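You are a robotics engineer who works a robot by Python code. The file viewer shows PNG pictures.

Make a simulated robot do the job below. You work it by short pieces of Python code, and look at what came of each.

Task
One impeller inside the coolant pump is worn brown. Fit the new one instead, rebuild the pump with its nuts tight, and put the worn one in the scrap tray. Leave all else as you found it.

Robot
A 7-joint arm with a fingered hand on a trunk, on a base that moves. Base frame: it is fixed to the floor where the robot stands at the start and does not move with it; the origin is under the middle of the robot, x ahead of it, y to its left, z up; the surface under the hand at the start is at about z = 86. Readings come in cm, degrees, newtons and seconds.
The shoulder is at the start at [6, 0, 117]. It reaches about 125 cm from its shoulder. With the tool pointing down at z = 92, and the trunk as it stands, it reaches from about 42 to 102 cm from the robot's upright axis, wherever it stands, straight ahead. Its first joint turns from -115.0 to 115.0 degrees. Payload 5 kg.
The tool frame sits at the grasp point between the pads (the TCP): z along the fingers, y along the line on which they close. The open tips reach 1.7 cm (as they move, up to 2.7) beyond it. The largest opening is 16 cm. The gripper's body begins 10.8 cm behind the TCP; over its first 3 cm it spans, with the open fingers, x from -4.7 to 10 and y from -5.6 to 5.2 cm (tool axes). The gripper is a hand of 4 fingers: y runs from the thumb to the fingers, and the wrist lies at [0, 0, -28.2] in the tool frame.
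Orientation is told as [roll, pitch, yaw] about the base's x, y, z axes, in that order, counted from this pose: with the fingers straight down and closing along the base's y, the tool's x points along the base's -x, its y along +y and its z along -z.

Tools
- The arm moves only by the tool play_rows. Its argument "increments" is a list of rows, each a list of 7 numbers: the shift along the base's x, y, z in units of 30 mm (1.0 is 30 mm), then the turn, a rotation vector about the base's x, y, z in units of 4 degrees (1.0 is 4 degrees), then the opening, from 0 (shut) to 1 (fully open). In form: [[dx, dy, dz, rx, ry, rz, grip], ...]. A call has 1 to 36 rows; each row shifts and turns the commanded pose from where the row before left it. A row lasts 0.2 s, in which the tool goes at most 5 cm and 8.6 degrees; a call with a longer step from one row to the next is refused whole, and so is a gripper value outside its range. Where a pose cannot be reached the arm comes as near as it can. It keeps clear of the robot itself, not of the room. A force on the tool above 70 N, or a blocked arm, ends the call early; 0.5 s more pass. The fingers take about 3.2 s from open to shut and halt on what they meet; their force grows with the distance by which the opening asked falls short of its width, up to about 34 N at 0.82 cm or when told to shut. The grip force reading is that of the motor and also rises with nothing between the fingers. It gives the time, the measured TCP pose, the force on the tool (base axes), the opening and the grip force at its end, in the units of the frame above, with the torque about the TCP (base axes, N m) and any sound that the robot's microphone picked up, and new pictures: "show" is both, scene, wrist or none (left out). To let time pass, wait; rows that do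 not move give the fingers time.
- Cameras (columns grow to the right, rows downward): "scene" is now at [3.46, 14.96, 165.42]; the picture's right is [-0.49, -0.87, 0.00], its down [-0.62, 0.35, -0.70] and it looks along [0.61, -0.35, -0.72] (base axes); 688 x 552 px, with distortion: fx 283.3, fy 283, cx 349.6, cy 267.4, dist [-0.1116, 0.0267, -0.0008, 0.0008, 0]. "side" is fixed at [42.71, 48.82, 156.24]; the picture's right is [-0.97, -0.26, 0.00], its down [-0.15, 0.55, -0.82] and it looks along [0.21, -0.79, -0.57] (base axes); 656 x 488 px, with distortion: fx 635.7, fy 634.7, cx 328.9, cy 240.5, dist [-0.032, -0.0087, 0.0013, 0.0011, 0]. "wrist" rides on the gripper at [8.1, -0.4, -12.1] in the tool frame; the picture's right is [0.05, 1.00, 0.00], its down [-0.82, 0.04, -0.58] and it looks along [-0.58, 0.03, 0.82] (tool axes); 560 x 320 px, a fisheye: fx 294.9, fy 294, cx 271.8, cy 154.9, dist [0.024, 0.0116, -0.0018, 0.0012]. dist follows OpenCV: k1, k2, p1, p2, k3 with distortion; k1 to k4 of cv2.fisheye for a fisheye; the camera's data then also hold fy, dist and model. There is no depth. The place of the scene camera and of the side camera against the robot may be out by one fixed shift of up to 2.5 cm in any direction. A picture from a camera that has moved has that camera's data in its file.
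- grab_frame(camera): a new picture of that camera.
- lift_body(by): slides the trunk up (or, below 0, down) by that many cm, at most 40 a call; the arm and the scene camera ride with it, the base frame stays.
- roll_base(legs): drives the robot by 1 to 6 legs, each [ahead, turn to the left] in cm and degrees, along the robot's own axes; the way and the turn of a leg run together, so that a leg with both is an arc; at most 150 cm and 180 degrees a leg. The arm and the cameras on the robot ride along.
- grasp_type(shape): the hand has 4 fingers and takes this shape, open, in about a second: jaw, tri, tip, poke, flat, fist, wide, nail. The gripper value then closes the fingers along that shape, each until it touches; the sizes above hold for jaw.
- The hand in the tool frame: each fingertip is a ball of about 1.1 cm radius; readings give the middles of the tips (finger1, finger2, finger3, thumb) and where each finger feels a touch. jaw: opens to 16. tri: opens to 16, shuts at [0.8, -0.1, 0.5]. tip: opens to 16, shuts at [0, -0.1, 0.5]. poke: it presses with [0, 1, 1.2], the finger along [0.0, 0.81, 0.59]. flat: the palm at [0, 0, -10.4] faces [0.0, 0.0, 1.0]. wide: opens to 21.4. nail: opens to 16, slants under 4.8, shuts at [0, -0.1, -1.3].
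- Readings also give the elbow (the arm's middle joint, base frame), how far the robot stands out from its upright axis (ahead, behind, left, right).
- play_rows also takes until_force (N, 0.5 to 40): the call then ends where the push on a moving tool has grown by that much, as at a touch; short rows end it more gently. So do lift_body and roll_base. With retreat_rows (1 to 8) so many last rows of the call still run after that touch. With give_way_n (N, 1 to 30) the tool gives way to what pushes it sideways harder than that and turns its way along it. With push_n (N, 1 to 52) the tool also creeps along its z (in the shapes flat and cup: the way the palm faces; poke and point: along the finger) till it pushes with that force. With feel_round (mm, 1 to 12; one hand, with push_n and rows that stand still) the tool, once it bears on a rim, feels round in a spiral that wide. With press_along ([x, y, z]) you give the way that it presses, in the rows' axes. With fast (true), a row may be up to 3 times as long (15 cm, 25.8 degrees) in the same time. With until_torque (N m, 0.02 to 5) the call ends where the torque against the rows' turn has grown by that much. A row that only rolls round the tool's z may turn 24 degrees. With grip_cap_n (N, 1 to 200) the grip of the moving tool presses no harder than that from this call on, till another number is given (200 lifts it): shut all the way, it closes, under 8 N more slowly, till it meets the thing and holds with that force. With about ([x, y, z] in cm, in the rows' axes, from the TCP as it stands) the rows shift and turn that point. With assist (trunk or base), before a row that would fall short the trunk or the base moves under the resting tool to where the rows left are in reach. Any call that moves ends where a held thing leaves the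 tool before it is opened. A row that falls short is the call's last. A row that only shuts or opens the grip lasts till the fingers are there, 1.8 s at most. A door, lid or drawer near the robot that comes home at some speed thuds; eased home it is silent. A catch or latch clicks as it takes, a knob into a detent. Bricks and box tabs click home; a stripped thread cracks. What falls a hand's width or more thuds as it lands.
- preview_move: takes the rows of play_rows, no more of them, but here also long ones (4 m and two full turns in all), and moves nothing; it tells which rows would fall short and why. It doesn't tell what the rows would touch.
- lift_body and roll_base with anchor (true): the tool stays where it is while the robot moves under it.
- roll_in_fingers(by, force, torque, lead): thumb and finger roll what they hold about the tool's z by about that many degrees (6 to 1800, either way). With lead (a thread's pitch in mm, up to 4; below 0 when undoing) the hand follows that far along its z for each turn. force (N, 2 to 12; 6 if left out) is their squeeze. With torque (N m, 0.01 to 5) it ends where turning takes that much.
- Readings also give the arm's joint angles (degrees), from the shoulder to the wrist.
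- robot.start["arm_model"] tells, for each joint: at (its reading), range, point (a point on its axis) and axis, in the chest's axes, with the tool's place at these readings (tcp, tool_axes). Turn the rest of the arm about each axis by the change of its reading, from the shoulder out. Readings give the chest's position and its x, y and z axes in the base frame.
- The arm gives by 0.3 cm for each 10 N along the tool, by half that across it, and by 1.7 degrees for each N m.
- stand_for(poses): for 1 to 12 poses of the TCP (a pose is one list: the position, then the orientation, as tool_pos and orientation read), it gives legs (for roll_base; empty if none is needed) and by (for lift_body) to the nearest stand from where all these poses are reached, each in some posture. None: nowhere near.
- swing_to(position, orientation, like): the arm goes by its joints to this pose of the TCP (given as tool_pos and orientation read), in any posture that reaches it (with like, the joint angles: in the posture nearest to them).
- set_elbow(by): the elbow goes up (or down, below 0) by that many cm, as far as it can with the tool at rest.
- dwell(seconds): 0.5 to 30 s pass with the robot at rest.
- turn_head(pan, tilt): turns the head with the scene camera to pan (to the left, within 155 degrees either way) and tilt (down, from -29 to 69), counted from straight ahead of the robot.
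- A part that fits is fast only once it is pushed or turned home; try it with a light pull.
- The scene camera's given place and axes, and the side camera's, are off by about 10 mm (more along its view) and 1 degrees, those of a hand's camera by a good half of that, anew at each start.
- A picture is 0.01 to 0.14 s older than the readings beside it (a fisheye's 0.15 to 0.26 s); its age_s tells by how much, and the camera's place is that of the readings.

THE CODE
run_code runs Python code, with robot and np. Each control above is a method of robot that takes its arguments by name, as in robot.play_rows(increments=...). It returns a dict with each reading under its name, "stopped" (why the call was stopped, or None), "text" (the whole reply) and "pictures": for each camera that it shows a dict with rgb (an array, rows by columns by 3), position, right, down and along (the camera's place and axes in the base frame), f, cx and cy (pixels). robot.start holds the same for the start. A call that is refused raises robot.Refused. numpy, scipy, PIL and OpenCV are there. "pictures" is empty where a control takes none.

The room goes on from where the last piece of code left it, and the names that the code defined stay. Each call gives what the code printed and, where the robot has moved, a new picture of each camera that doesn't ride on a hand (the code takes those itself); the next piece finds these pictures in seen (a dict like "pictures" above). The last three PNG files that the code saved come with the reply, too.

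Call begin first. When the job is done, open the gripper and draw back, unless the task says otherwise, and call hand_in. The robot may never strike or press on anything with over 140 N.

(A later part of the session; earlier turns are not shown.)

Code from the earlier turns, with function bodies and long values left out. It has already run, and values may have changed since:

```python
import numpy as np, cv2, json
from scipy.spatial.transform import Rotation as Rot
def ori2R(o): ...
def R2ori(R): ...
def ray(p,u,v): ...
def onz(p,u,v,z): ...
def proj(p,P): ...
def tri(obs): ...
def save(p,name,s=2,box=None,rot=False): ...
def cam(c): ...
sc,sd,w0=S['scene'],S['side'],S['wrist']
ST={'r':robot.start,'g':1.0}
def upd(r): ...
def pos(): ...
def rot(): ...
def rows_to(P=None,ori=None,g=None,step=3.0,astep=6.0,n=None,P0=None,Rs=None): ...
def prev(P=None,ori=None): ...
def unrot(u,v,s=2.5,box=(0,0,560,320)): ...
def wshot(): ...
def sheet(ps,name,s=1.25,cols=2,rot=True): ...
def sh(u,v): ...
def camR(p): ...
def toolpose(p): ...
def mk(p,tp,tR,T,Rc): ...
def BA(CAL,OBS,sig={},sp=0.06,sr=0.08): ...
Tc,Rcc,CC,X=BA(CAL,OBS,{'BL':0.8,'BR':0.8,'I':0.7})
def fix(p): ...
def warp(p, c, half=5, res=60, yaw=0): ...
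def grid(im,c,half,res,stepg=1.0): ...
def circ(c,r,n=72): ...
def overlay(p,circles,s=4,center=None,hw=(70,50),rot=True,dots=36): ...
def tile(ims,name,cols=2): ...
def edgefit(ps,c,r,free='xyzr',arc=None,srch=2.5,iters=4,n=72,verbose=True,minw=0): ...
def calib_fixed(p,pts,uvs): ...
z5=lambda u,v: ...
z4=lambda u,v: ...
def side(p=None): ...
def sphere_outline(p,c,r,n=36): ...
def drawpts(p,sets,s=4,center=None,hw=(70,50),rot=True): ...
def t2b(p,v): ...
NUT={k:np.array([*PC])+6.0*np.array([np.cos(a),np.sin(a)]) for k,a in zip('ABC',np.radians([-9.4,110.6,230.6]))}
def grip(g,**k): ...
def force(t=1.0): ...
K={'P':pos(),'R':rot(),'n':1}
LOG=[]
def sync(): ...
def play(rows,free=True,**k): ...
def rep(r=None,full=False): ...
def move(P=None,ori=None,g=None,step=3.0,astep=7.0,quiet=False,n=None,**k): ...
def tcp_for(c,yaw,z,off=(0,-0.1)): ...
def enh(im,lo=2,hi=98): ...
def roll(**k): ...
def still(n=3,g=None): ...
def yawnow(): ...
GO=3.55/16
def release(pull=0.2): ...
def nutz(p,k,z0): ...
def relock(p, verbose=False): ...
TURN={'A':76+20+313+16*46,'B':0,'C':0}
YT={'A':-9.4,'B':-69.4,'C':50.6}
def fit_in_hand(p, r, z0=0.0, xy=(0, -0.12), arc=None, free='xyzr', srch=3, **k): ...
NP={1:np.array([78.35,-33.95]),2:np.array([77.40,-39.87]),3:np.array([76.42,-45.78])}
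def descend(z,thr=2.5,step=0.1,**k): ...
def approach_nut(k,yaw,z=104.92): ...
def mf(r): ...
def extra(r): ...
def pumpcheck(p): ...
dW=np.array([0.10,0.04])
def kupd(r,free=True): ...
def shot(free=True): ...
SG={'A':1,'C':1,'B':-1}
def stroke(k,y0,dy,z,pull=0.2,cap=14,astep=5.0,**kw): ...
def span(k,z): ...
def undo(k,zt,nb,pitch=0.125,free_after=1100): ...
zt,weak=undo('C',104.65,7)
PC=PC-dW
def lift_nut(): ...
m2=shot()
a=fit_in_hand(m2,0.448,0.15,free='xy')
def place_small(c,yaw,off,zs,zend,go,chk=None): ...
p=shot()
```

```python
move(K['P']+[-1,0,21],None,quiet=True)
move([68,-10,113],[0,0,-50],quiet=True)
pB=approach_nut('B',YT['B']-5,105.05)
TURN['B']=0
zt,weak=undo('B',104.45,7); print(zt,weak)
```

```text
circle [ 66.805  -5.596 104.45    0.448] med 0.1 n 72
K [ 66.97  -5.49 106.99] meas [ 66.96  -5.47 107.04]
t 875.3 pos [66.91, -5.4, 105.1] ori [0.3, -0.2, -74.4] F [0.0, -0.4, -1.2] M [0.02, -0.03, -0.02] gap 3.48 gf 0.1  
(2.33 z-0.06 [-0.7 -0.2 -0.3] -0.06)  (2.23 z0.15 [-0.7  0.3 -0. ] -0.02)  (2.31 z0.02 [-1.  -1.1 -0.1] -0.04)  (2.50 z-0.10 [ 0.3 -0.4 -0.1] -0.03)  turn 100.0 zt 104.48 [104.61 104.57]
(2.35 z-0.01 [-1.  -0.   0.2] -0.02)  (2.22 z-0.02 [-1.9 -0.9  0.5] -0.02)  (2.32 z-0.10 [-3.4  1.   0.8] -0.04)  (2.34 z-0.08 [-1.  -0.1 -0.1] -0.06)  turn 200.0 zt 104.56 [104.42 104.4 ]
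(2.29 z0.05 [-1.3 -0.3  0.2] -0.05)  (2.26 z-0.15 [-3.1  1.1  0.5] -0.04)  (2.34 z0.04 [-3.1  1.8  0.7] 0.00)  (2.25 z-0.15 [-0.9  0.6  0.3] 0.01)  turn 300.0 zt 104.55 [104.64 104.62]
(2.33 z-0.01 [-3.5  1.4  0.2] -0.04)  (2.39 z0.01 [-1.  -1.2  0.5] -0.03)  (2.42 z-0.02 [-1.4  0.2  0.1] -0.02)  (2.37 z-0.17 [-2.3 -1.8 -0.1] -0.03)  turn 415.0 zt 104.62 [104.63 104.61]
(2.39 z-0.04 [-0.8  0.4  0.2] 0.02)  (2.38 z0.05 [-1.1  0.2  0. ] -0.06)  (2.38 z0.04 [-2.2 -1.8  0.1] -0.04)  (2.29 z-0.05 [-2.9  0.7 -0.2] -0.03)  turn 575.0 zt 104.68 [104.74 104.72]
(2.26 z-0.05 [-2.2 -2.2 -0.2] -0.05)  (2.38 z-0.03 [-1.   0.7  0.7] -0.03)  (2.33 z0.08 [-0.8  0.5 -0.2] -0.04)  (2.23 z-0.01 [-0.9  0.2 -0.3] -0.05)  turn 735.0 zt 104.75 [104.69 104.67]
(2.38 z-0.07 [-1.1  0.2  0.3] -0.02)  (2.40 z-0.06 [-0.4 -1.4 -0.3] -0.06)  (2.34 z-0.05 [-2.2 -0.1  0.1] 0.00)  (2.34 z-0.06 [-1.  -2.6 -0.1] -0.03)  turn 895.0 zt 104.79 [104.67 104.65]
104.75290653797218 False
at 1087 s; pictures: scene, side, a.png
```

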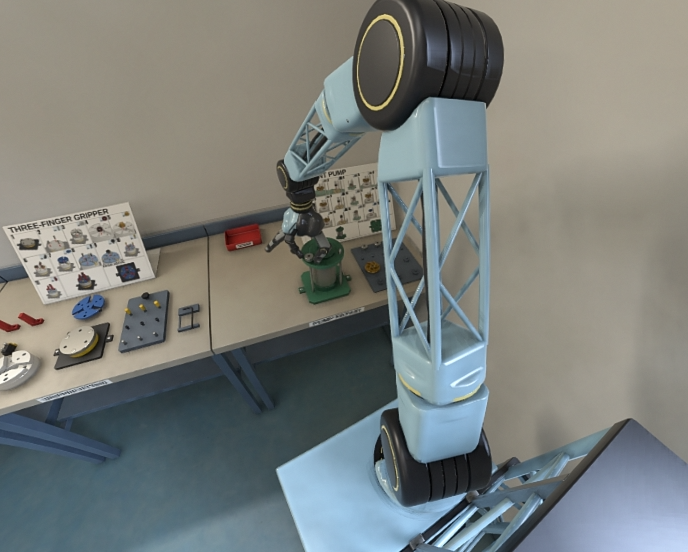

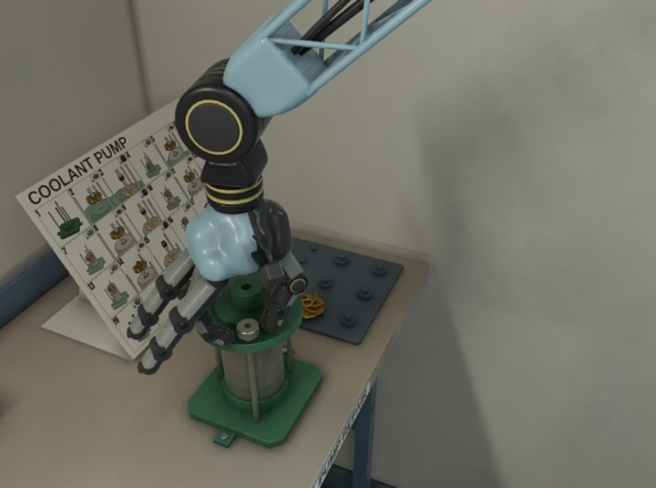

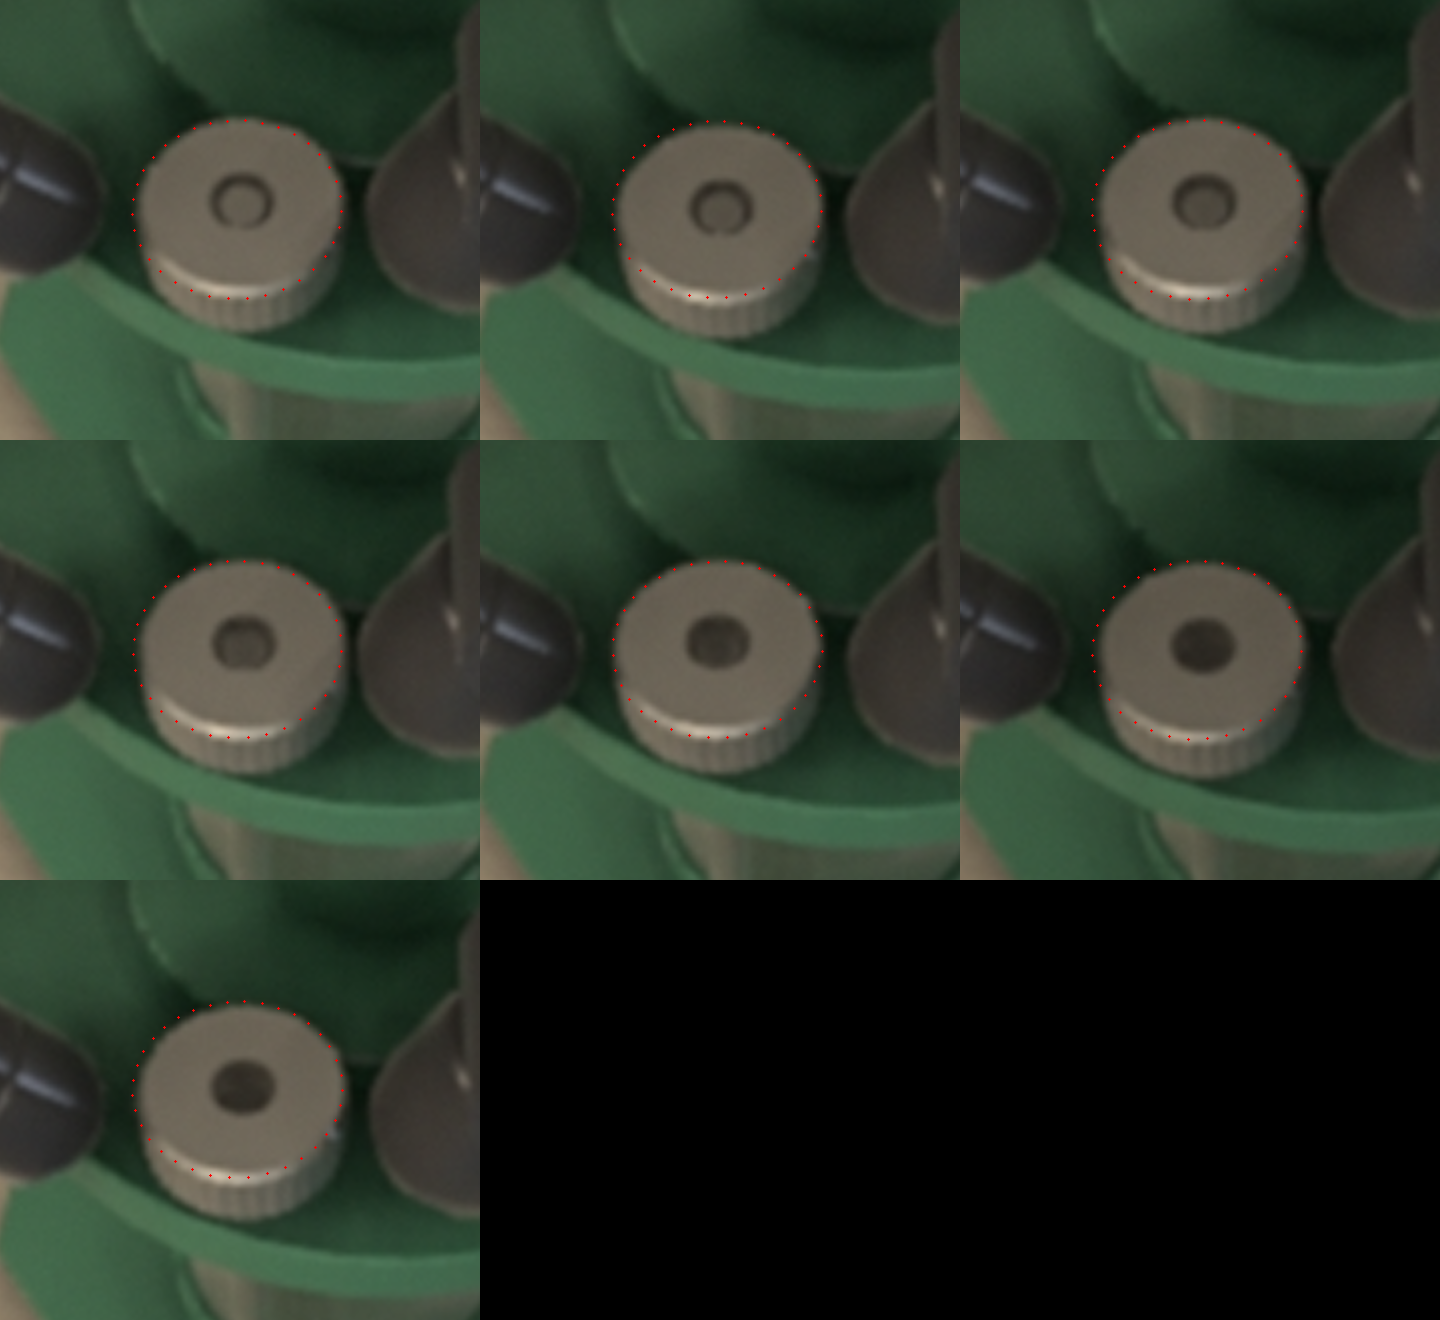

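```python
NUT['B']=NUT['B']+[-0.05,-0.03]
zt,weak=undo('B',zt,6,free_after=1300); print(zt,weak)
if weak:
    p,a=lift_nut()
    tile([overlay(p,[],5,t2b(p,[0,0,0.5]),(100,80))],'b.png',1)
```

```text
(2.37 z-0.02 [-0.3 -0.2  0.8] -0.01)  (2.27 z-0.11 [ 0.3 -0.3  0. ] -0.03)  (2.28 z-0.18 [-0.7 -0.3 -0.2] -0.06)  (2.28 z0.03 [-3.2  1.7 -0. ] -0.06)  turn 1055.0 zt 104.81 [104.76 104.75]
(2.28 z-0.10 [-1.  -0.2 -0.1] -0.03)  (2.27 z-0.02 [-1.4  0.7  0.4] -0.04)  (2.32 z-0.03 [-0.4 -0.1 -0. ] -0.03)  (2.37 z0.05 [-0.3  0.1  0.3] 0.00)  turn 1215.0 zt 104.85 [104.79 104.79]
(2.30 z-0.09 [-1.9 -2.5  0.7] -0.04)  (2.21 z0.11 [-0.1 -0.3  0.7] -0.01)  (2.37 z-0.01 [-0.2 -0.1  0.2] -0.03)  (2.45 z-0.01 [-0.4 -1.2  0.2] 0.00)  more pull [-0.22, -1.29, -0.93] 2.45
turn 1375.0 zt 104.87 [105.14 105.22]
104.95331138696888 True
t 1188.1 pos [66.8, -5.42, 107.5] ori [0.2, -0.2, -49.2] F [0.4, 0.3, -0.8] M [-0.02, -0.02, 0.02] gap 2.45 gf 14.0 ('touch', [None, [0.08, 1.28, 0.54], None, [-0.05, -1.44, 0.38]]) 
[ 0.01 -0.48 -0.45]
[-0.04 -0.05  0.15  0.45] [-0.02 -0.12  0.15  1.38]
at 1191 s; pictures: scene, side, a.png, b.png
```

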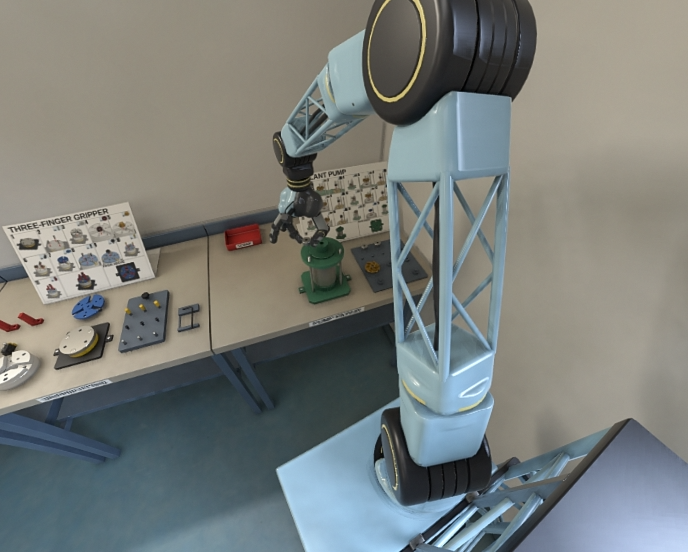

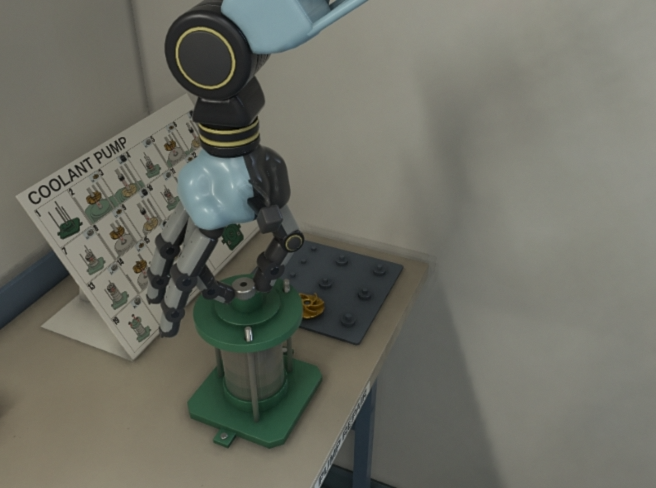

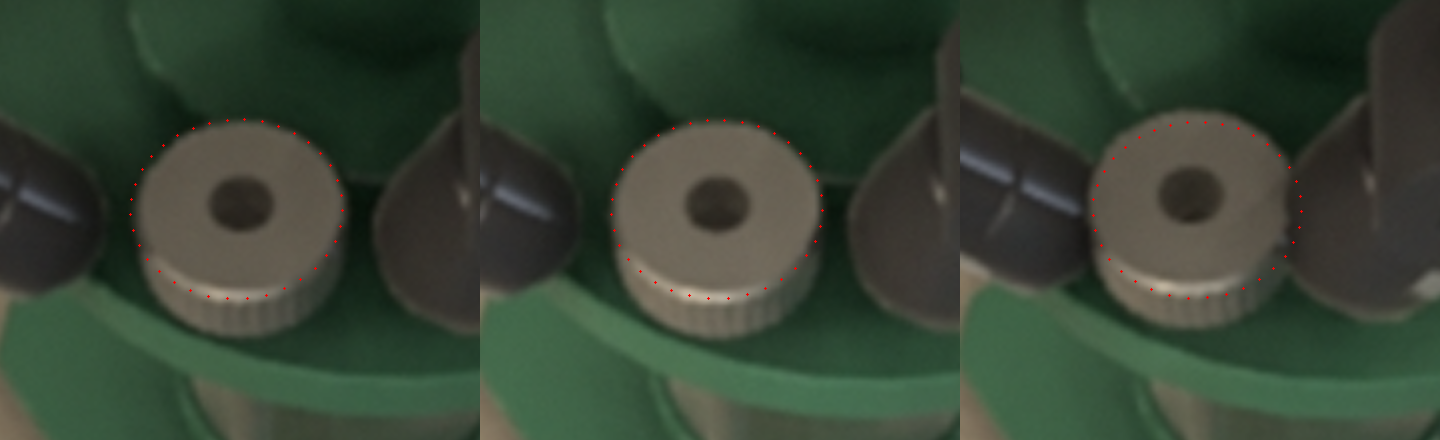

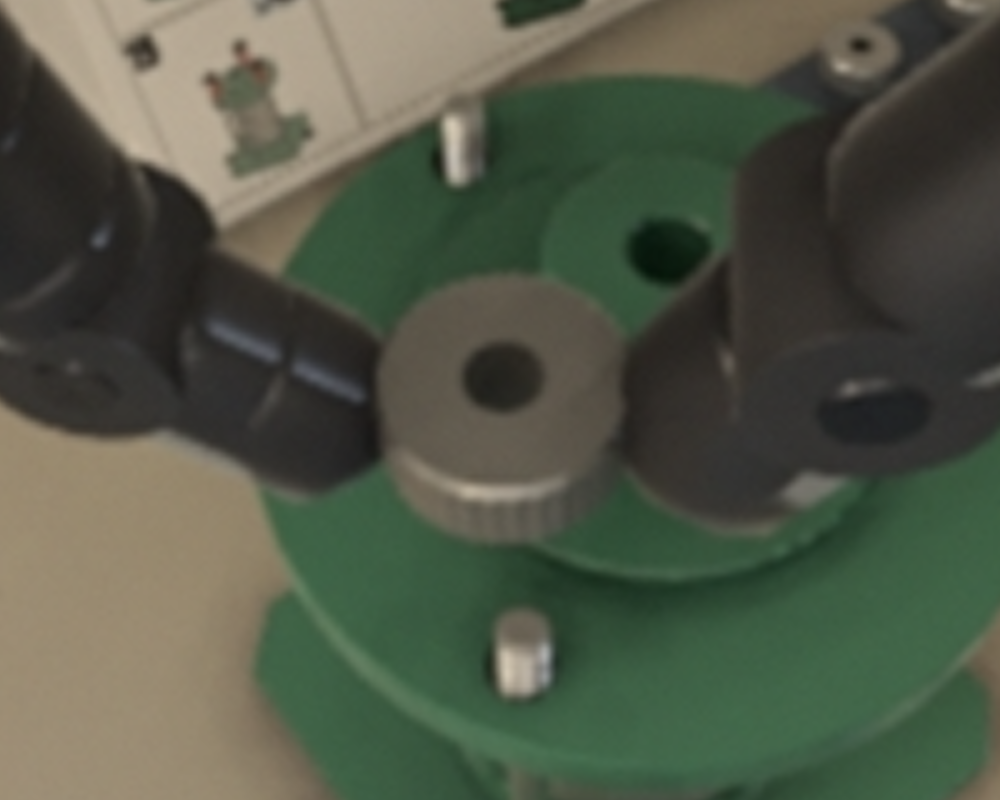

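```python
move([70,5,116],[0,10,-9.4],quiet=True); t1=shot()
def warp2(p,c,hx,hy,res):
    a=(np.arange(int(2*hy*res))+0.5)/res-hy; b=(np.arange(int(2*hx*res))+0.5)/res-hx
    U,V=np.meshgrid(a,b); P=np.stack([c[0]-V,c[1]-U,np.full_like(U,c[2])],-1).reshape(-1,3)
    uv=proj(p,P).reshape(*U.shape,2).astype(np.float32)
    return cv2.remap(p['rgb'],uv[...,0],uv[...,1],cv2.INTER_CUBIC)
c=[84,5,86.1]
tile([grid(warp(q,c,35,10),c,35,10,5) for q in (CC[4],CC[5],CC[6],fix(dict(w0,tp=np.array(robot.start['tool_pos']),tR=ori2R(robot.start['orientation']))))],'a.png',2)
c=[68,-45,86.1]; c2=[40,-50,0]
tile([grid(warp(CC[10],c,22,16),c,22,16,2),grid(warp(CC[10],c2,44,8),c2,44,8,5)],'b.png',2)
```

```text
at 1194 s; pictures: scene, side, a.png, b.png
```

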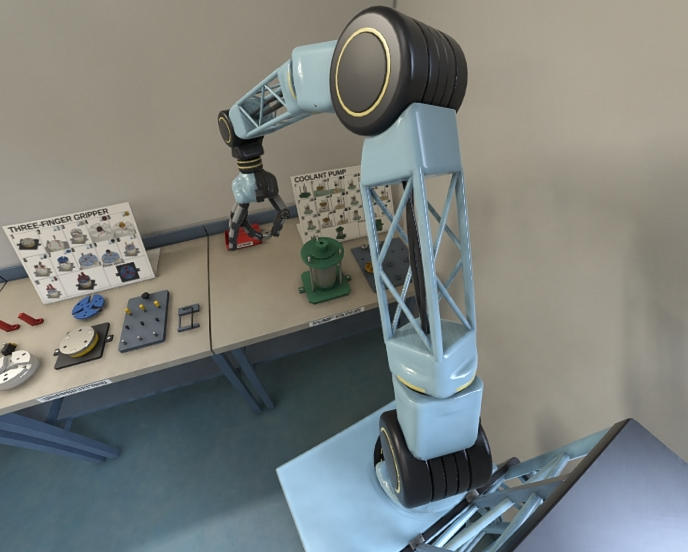

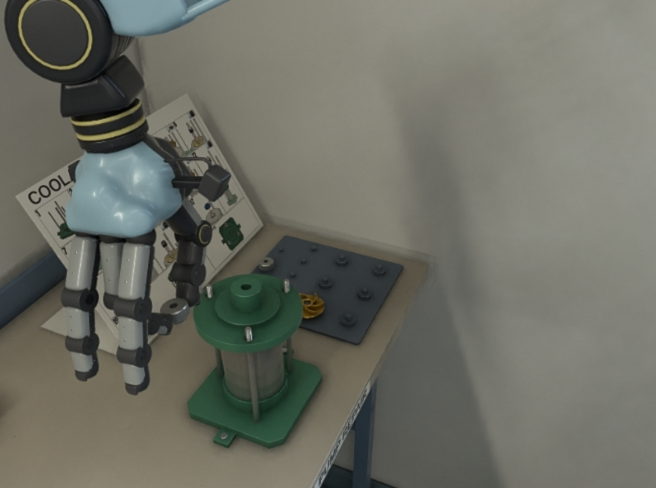

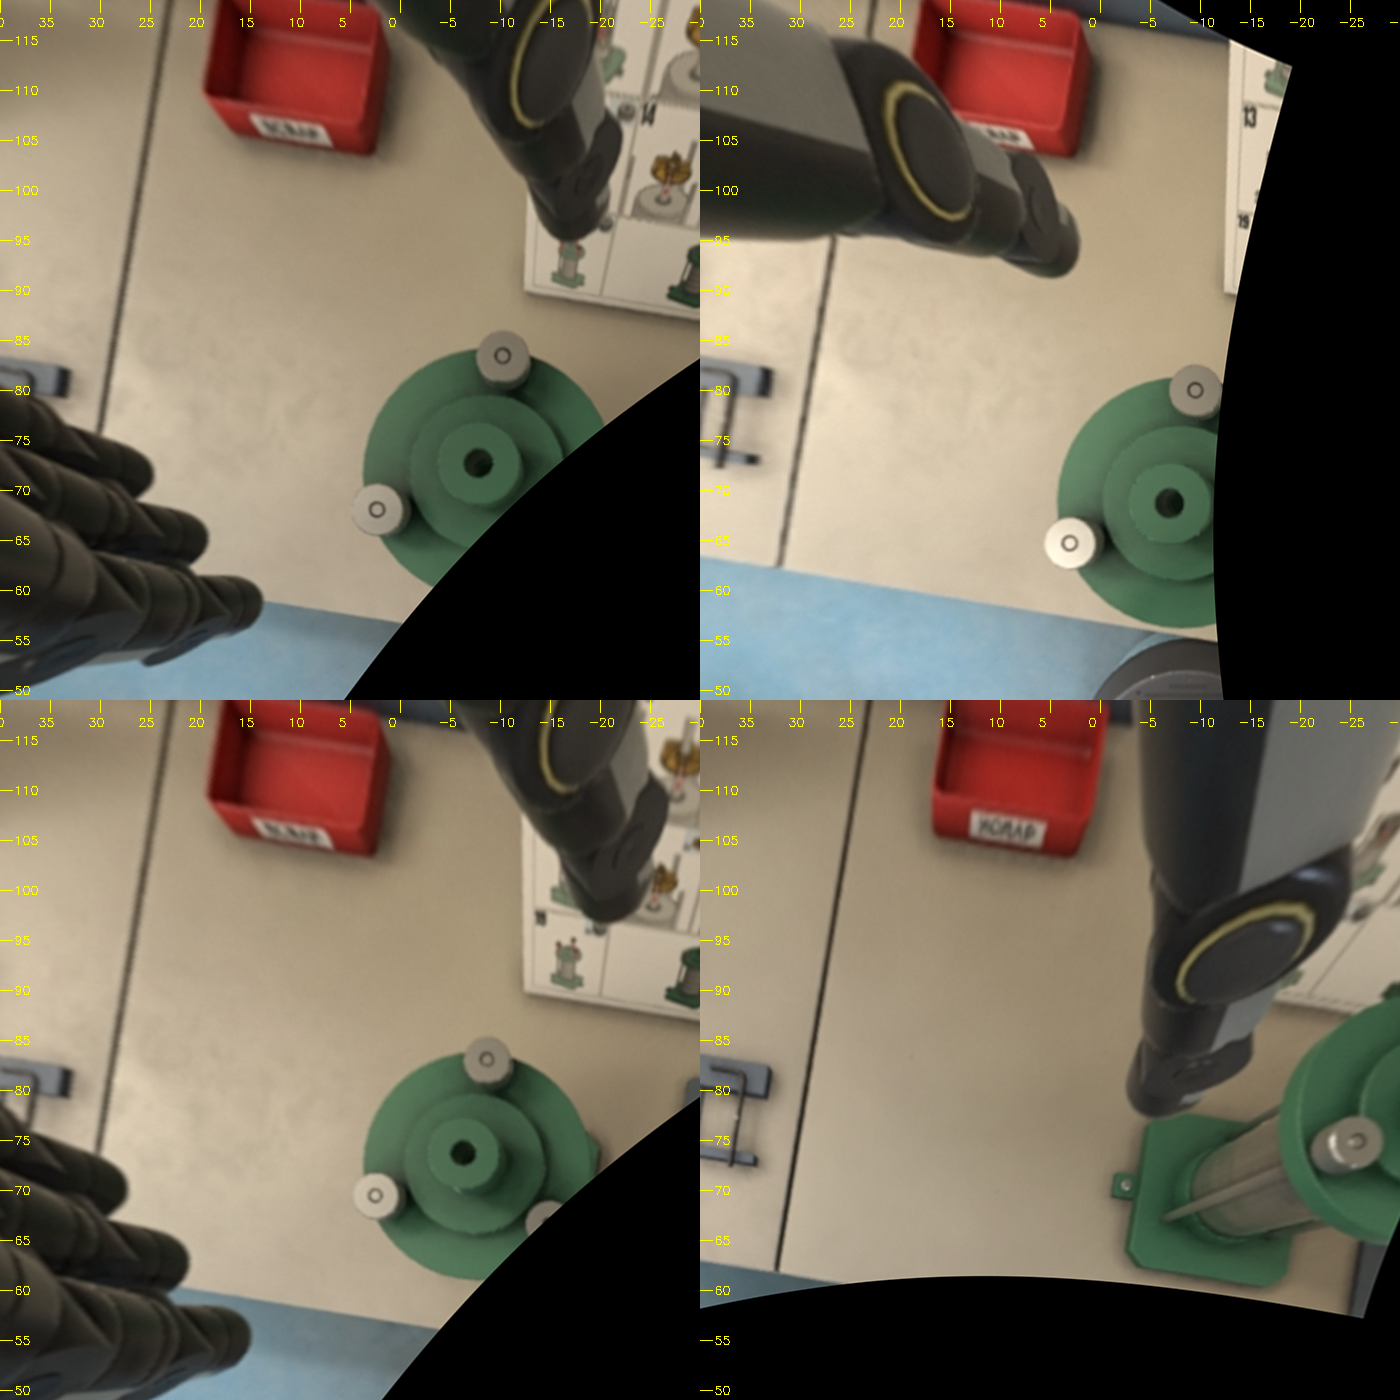

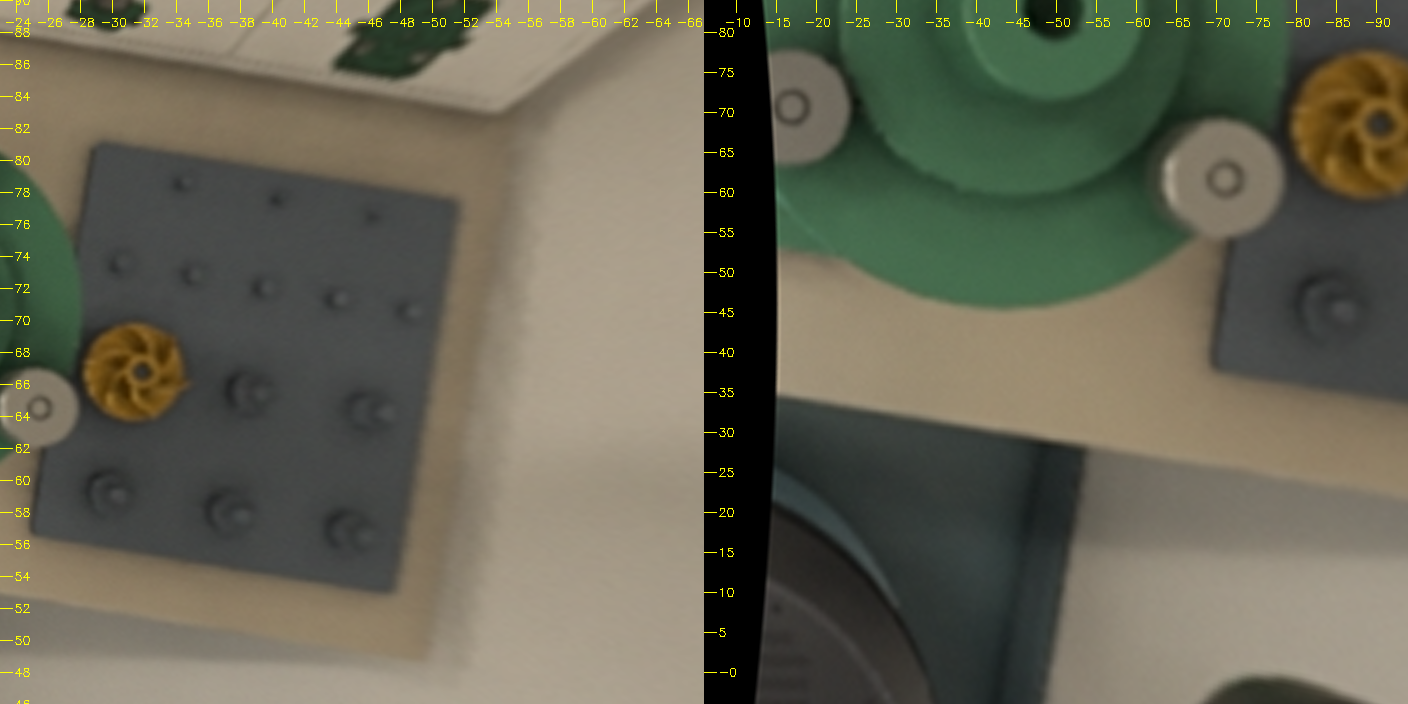

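```python
NB=np.array([87.0,-2.0])
move([*NB,112],[0,0,-9.4],quiet=True)
move([*NB,95],[0,0,-9.4],quiet=True)
r,F=place_small(NB,-9.4,(-0.03,-0.08),89.0,87.5,GO)
if ST['r']['tool_pos'][2]<88.4:
    r=grip(GO); rep(r)
    move(K['P']+[0,0,3],None,step=0.8,quiet=True)
p=shot()
print(edgefit([p],[*NB,87.7],1.375,free='xy',arc=[(90,270)]))
tile([overlay(p,[([*NB,87.7],1.375)],5,[*NB,88],(120,70))],'a.png',1)
move(K['P']+[0,0,22],None,quiet=True)
```

```text
t 1202.8 pos [86.98, -1.98, 87.88] ori [0.1, -0.1, -9.3] F [-0.1, 0.2, 0.8] M [-0.07, 0.01, 0.0] gap 2.45 gf 13.9 ('touch', [None, [0.14, 1.27, 0.64], None, [-0.08, -1.45, 0.42]]) stopped in row 14: the force on the tool changed by as much as was asked; the commanded pose now lies on the row's line, as far along as the tool got
  at [86.96, -1.86, 87.86] F [-0.11  0.16  0.42] touch [None, [0.06, 1.28, 0.53], None, [-0.13, -1.45, 0.44]]
t 1206.4 pos [86.98, -1.85, 87.87] ori [0.2, -0.2, -9.3] F [0.08, 0.27, 0.37] M [-0.01, 0.01, -0.02] gap 3.45 gf 0.2 ('touch', [None, None, None, [0.5, -3.3, 1.8]]) 
circle [86.797 -1.997 87.7    1.375] med 0.2 n 72
[86.79712163 -1.99675058 87.7         1.375     ]
at 1211 s; pictures: scene, side, a.png
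```

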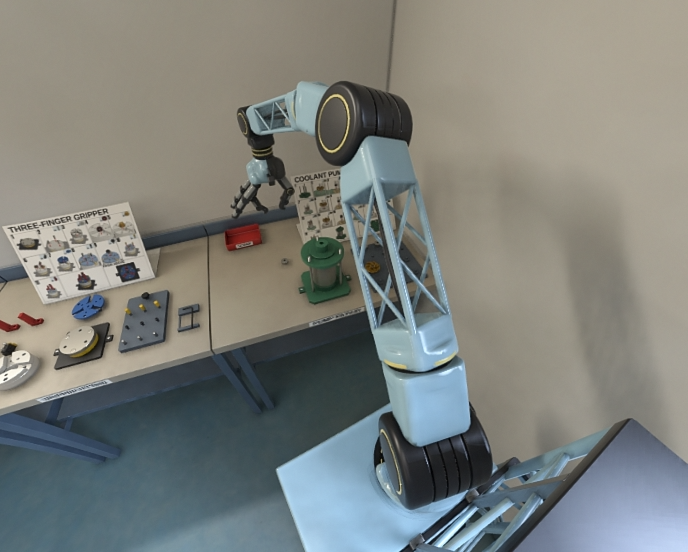

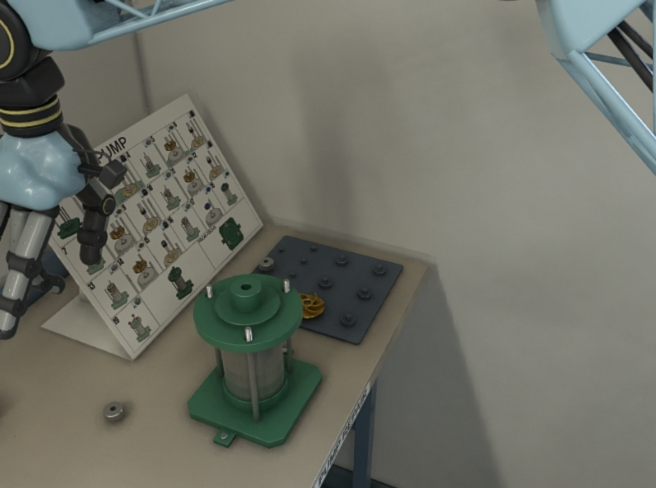

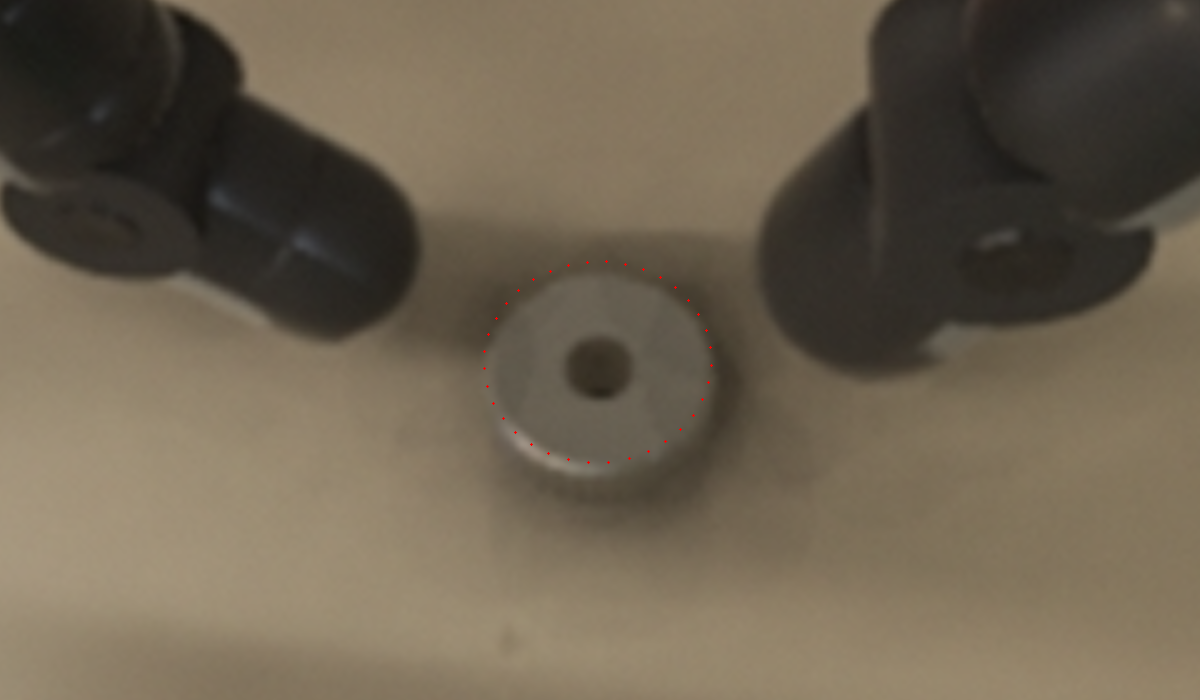

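```python
NB=np.array([86.88,-2.0])
move([*PC,111],[0,0,-9.4],g=5.4/16,quiet=True)
move(tcp_for(PC,-9.4,109,(0,-0.12)),[0,0,-9.4],quiet=True)
p=shot(); pc0=p; print(pumpcheck(p))
for k in 'ABC':
    uv=proj(p,[*NUT[k],104.45])[0]
    if 5<uv[1]<315: edgefit([p],[*NUT[k],104.45],0.33,free='xyr',srch=1.5)
c=PC+[0.08,0.03]
move(tcp_for(c,-9.4,106.2,(0,-0.12)),[0,0,-9.4],step=0.8,quiet=True)
move(tcp_for(c,-9.4,105.65,(0,-0.12)),[0,0,-9.4],step=0.3)
F0=force()
r=grip(0.0,grip_cap_n=25); rep(r); 
pc1=shot(False)
for i in range(6):
    r=play([[0,0,0.1/3,0,0,0,0]]*2+still(4,0),free=False,until_force=15); print(r['tool_pos'],mf(r),r['moment'],r['finger_gap'],extra(r))
    if extra(r): break
pc2=shot(False)
tile([overlay(q,[],3,t2b(q,[0,0,2]),(170,100)) for q in (pc1,pc2)],'a.png',1)
```

```text
(array([0.08, 0.  ]), array([0.09, 0.01]))
circle [ 74.773 -12.166 104.45    0.339] med 0.24 n 53
circle [ 66.8    -5.534 104.45    0.32 ] med 0.1 n 61
circle [ 65.143 -15.841 104.45    0.326] med 0.11 n 62
t 1216.1 pos [68.94, -10.96, 105.51] ori [-0.2, 0.1, -9.7] F [-0.1, 0.5, 1.9] M [0.02, 0.0, -0.02] gap 5.5 gf 0.1 ('touch', [None, [-0.3, 3.69, 1.96], None, None]) 
t 1219.4 pos [68.91, -10.95, 105.5] ori [-0.1, 0.1, -9.7] F [-0.88, -0.23, 0.14] M [-0.01, 0.04, 0.01] gap 3.6 gf 24.4 ('touch', [None, [0.01, 1.79, 0.61], None, [-0.13, -2.17, 0.3]]) 
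[68.91, -10.95, 105.53] [-1.17, 0.33, -3.85] [0.06, 0.0, 0.02] 3.6 
[68.92, -11.1, 105.87] [-0.69, 0.64, -4.5] [0.07, 0.04, 0.01] 3.6 
[69.01, -10.95, 105.85] [0.23, 0.19, -5.96] [0.01, 0.0, 0.0] 3.59 
[68.97, -10.94, 106.03] [-0.55, -0.3, -6.05] [0.0, -0.02, -0.03] 3.59 
[69.0, -11.03, 106.29] [-0.07, 0.23, -5.98] [0.04, 0.01, 0.0] 3.59 
[69.01, -10.96, 106.59] [-0.24, 0.24, -5.95] [0.01, 0.01, -0.02] 3.59
at 1230 s; pictures: scene, side, a.png
```

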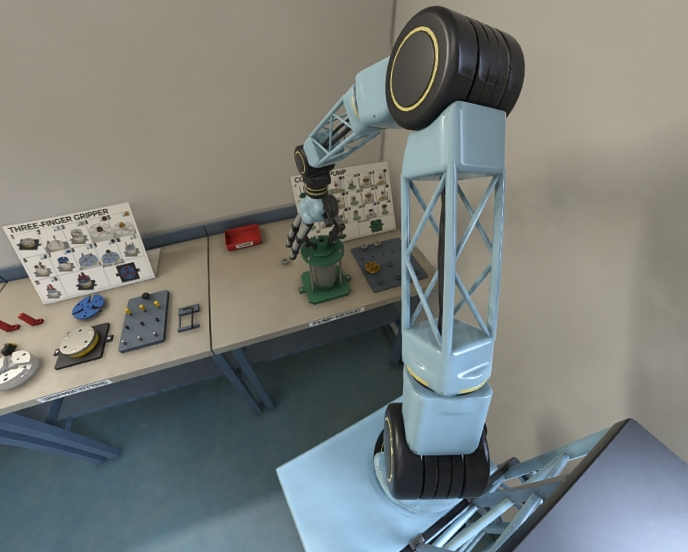

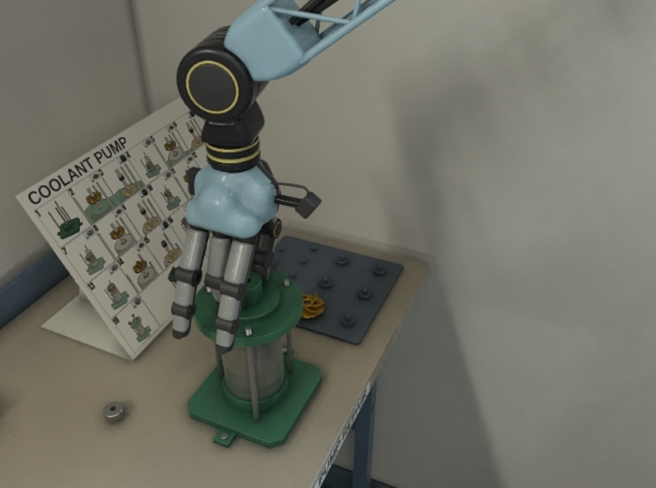

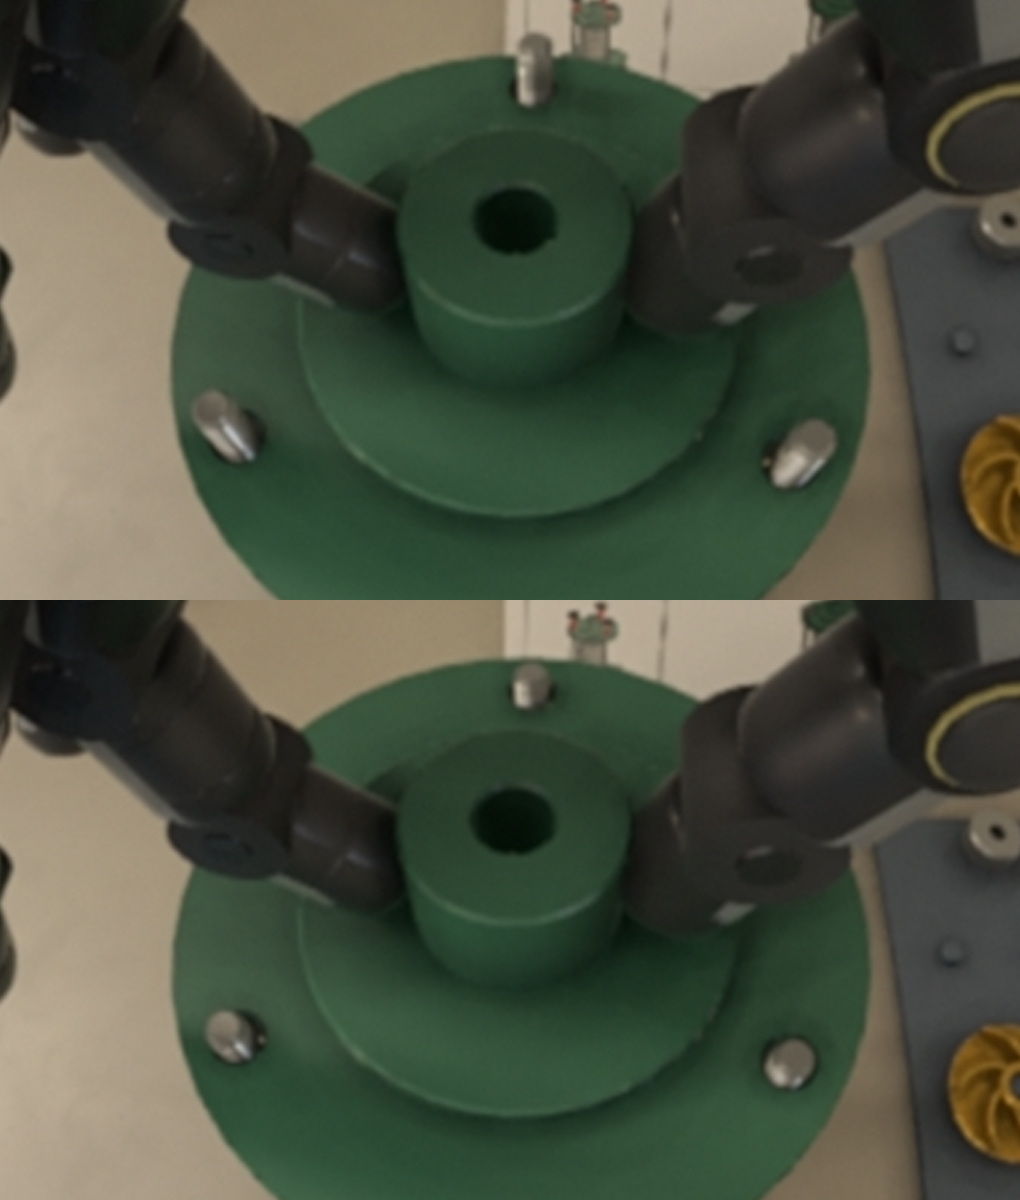

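```python
sync()
r=move(K['P']+[0,0,3.0],None,step=0.25,until_force=6,free=False); print(force())
if not extra(r):
    r=move(K['P']+[0,0,4],None,step=1,free=False); pc3=shot(False)
    print(fit_in_hand(pc3,0.68,-0.6,free='xyz'),fit_in_hand(pc3,4.279,2.15,free='xyz'),fit_in_hand(pc3,7.15,2.8,free='xyz',arc=[(100,260)]))
    move([76,8,113],[0,0,-9.4],step=1.5,free=False)
    s=side()
    tile([overlay(pc3,[],3,t2b(pc3,[0,0,2]),(170,100)),overlay(s,[],7,[*PC,101],(70,50),rot=False)],'a.png',1)
```

```text
t 1232.7 pos [68.93, -10.99, 109.72] ori [-0.1, 0.1, -9.7] F [-0.3, -0.5, -6.6] M [0.03, -0.02, 0.02] gap 3.59 gf 24.7 ('touch', [None, [-0.13, 1.91, 0.58], None, [-0.06, -2.14, 0.3]]) 
[-0.12  0.13 -5.54]
t 1234.9 pos [69.02, -11.06, 113.71] ori [-0.1, 0.1, -9.7] F [0.9, 0.6, -5.1] M [0.02, 0.04, 0.0] gap 3.59 gf 25.3 ('touch', [None, [-0.11, 1.95, 0.62], None, [-0.12, -2.09, 0.35]]) 
[-0.13809562 -0.16117349 -0.45922693  0.68      ] [-0.08780816 -0.16159528  2.24362821  4.279     ] [-0.06019398 -0.24370806  2.77630016  7.15      ]
t 1239.1 pos [75.88, 7.94, 112.99] ori [0.2, 0.0, -9.3] F [-0.4, 0.1, -5.4] M [0.06, -0.02, 0.03] gap 3.59 gf 25.1 ('touch', [None, [-0.09, 1.91, 0.61], None, [-0.08, -1.99, 0.33]])
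at 1239 s; pictures: scene, side, a.png
```

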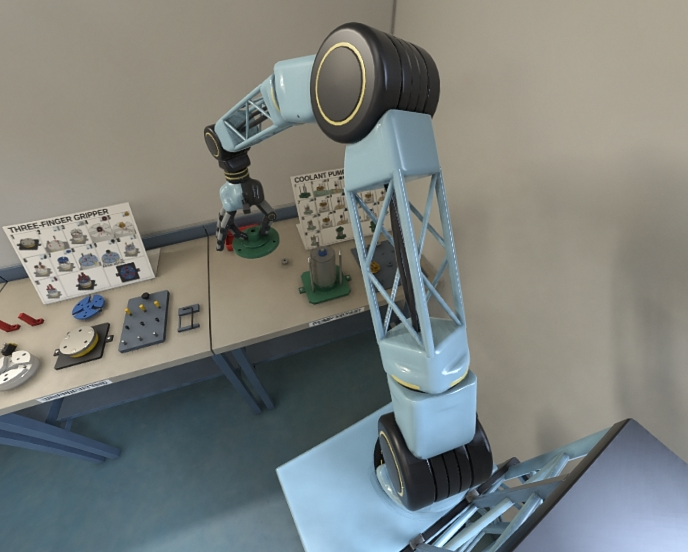

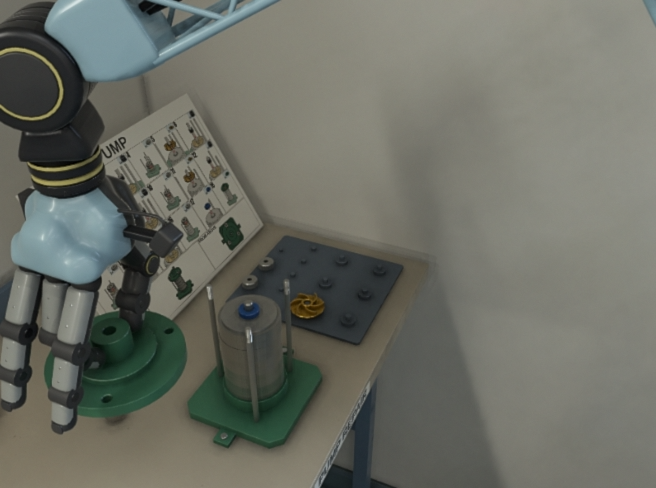

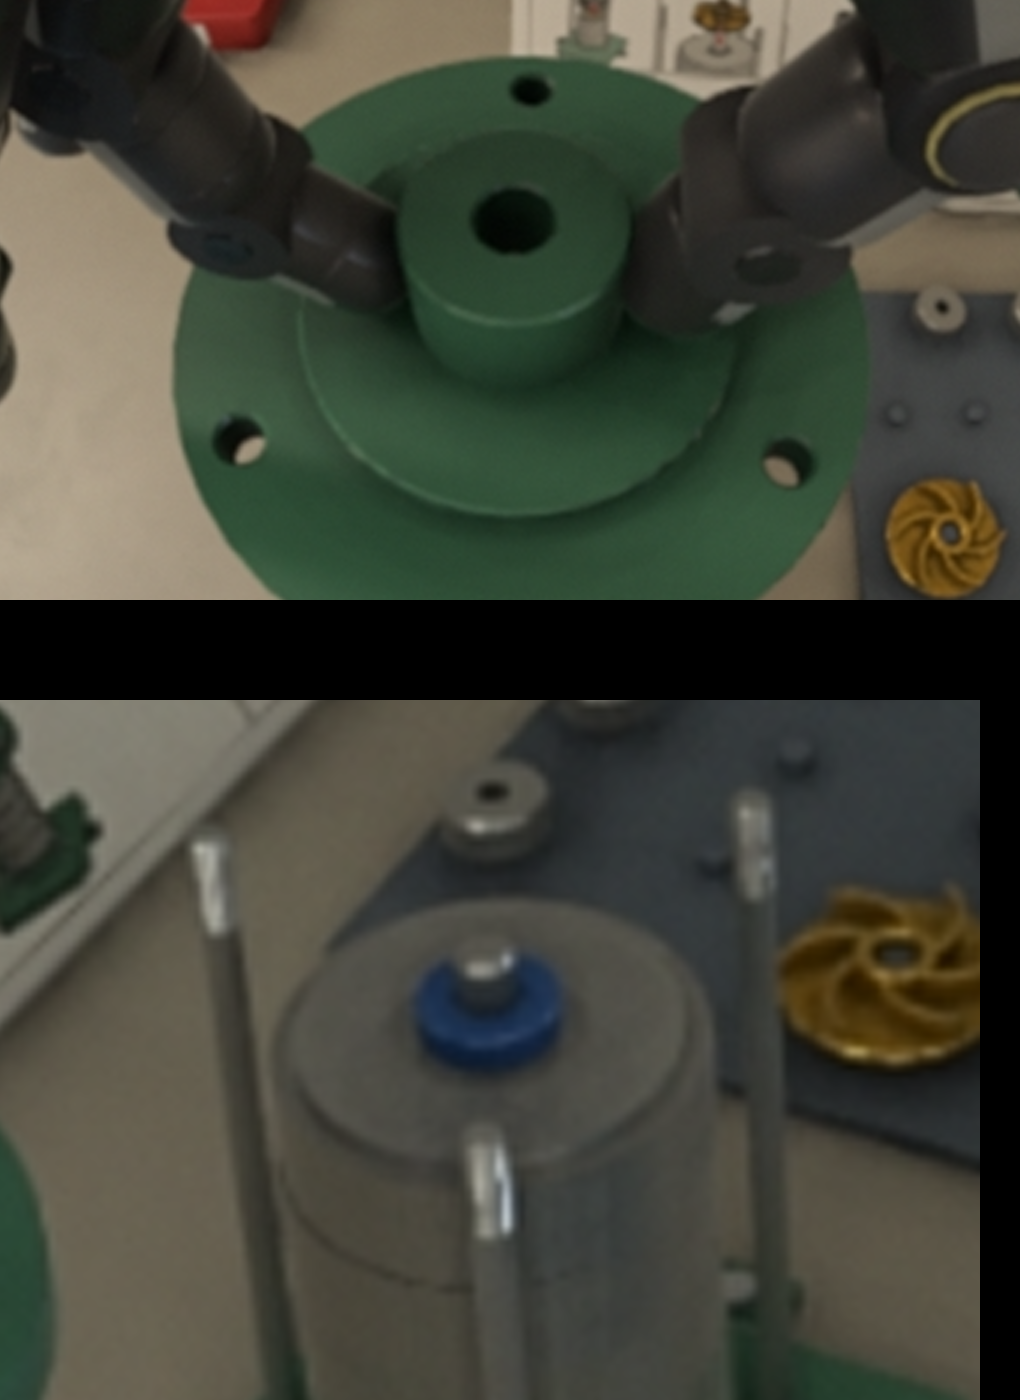

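```python
COV=np.array([93.0,15.0])
move([*COV,110],[0,0,-9.4],step=2,quiet=True,free=False)
move([*COV,94],[0,0,-9.4],step=1.5,quiet=True,free=False)
r,F=descend(88.5,thr=5,step=0.15,free=False)
p=shot(False); print(fit_in_hand(p,4.279,2.24,free='xy'),F)
tile([overlay(p,[],3,t2b(p,[0,0,2]),(170,100))],'a.png',1)
```

```text
t 1250.9 pos [93.0, 15.07, 90.0] ori [0.2, -0.1, -9.3] F [-0.6, 0.2, -4.1] M [0.06, 0.04, -0.05] gap 3.59 gf 24.9 ('touch', [None, [-0.07, 1.93, 0.66], None, [-0.15, -2.03, 0.36]]) stopped in row 31: the force on the tool changed by as much as was asked; the commanded pose now lies on the row's line, as far along as the tool got
  at [93.0, 15.07, 90.0] F [-0.37 -0.13 -3.94] touch [None, [-0.12, 1.93, 0.56], None, [-0.2, -2.07, 0.31]]
[-0.13630495 -0.16994061  2.24        4.279     ] [-0.37 -0.13 -3.94]
at 1253 s; pictures: scene, side, a.png
```

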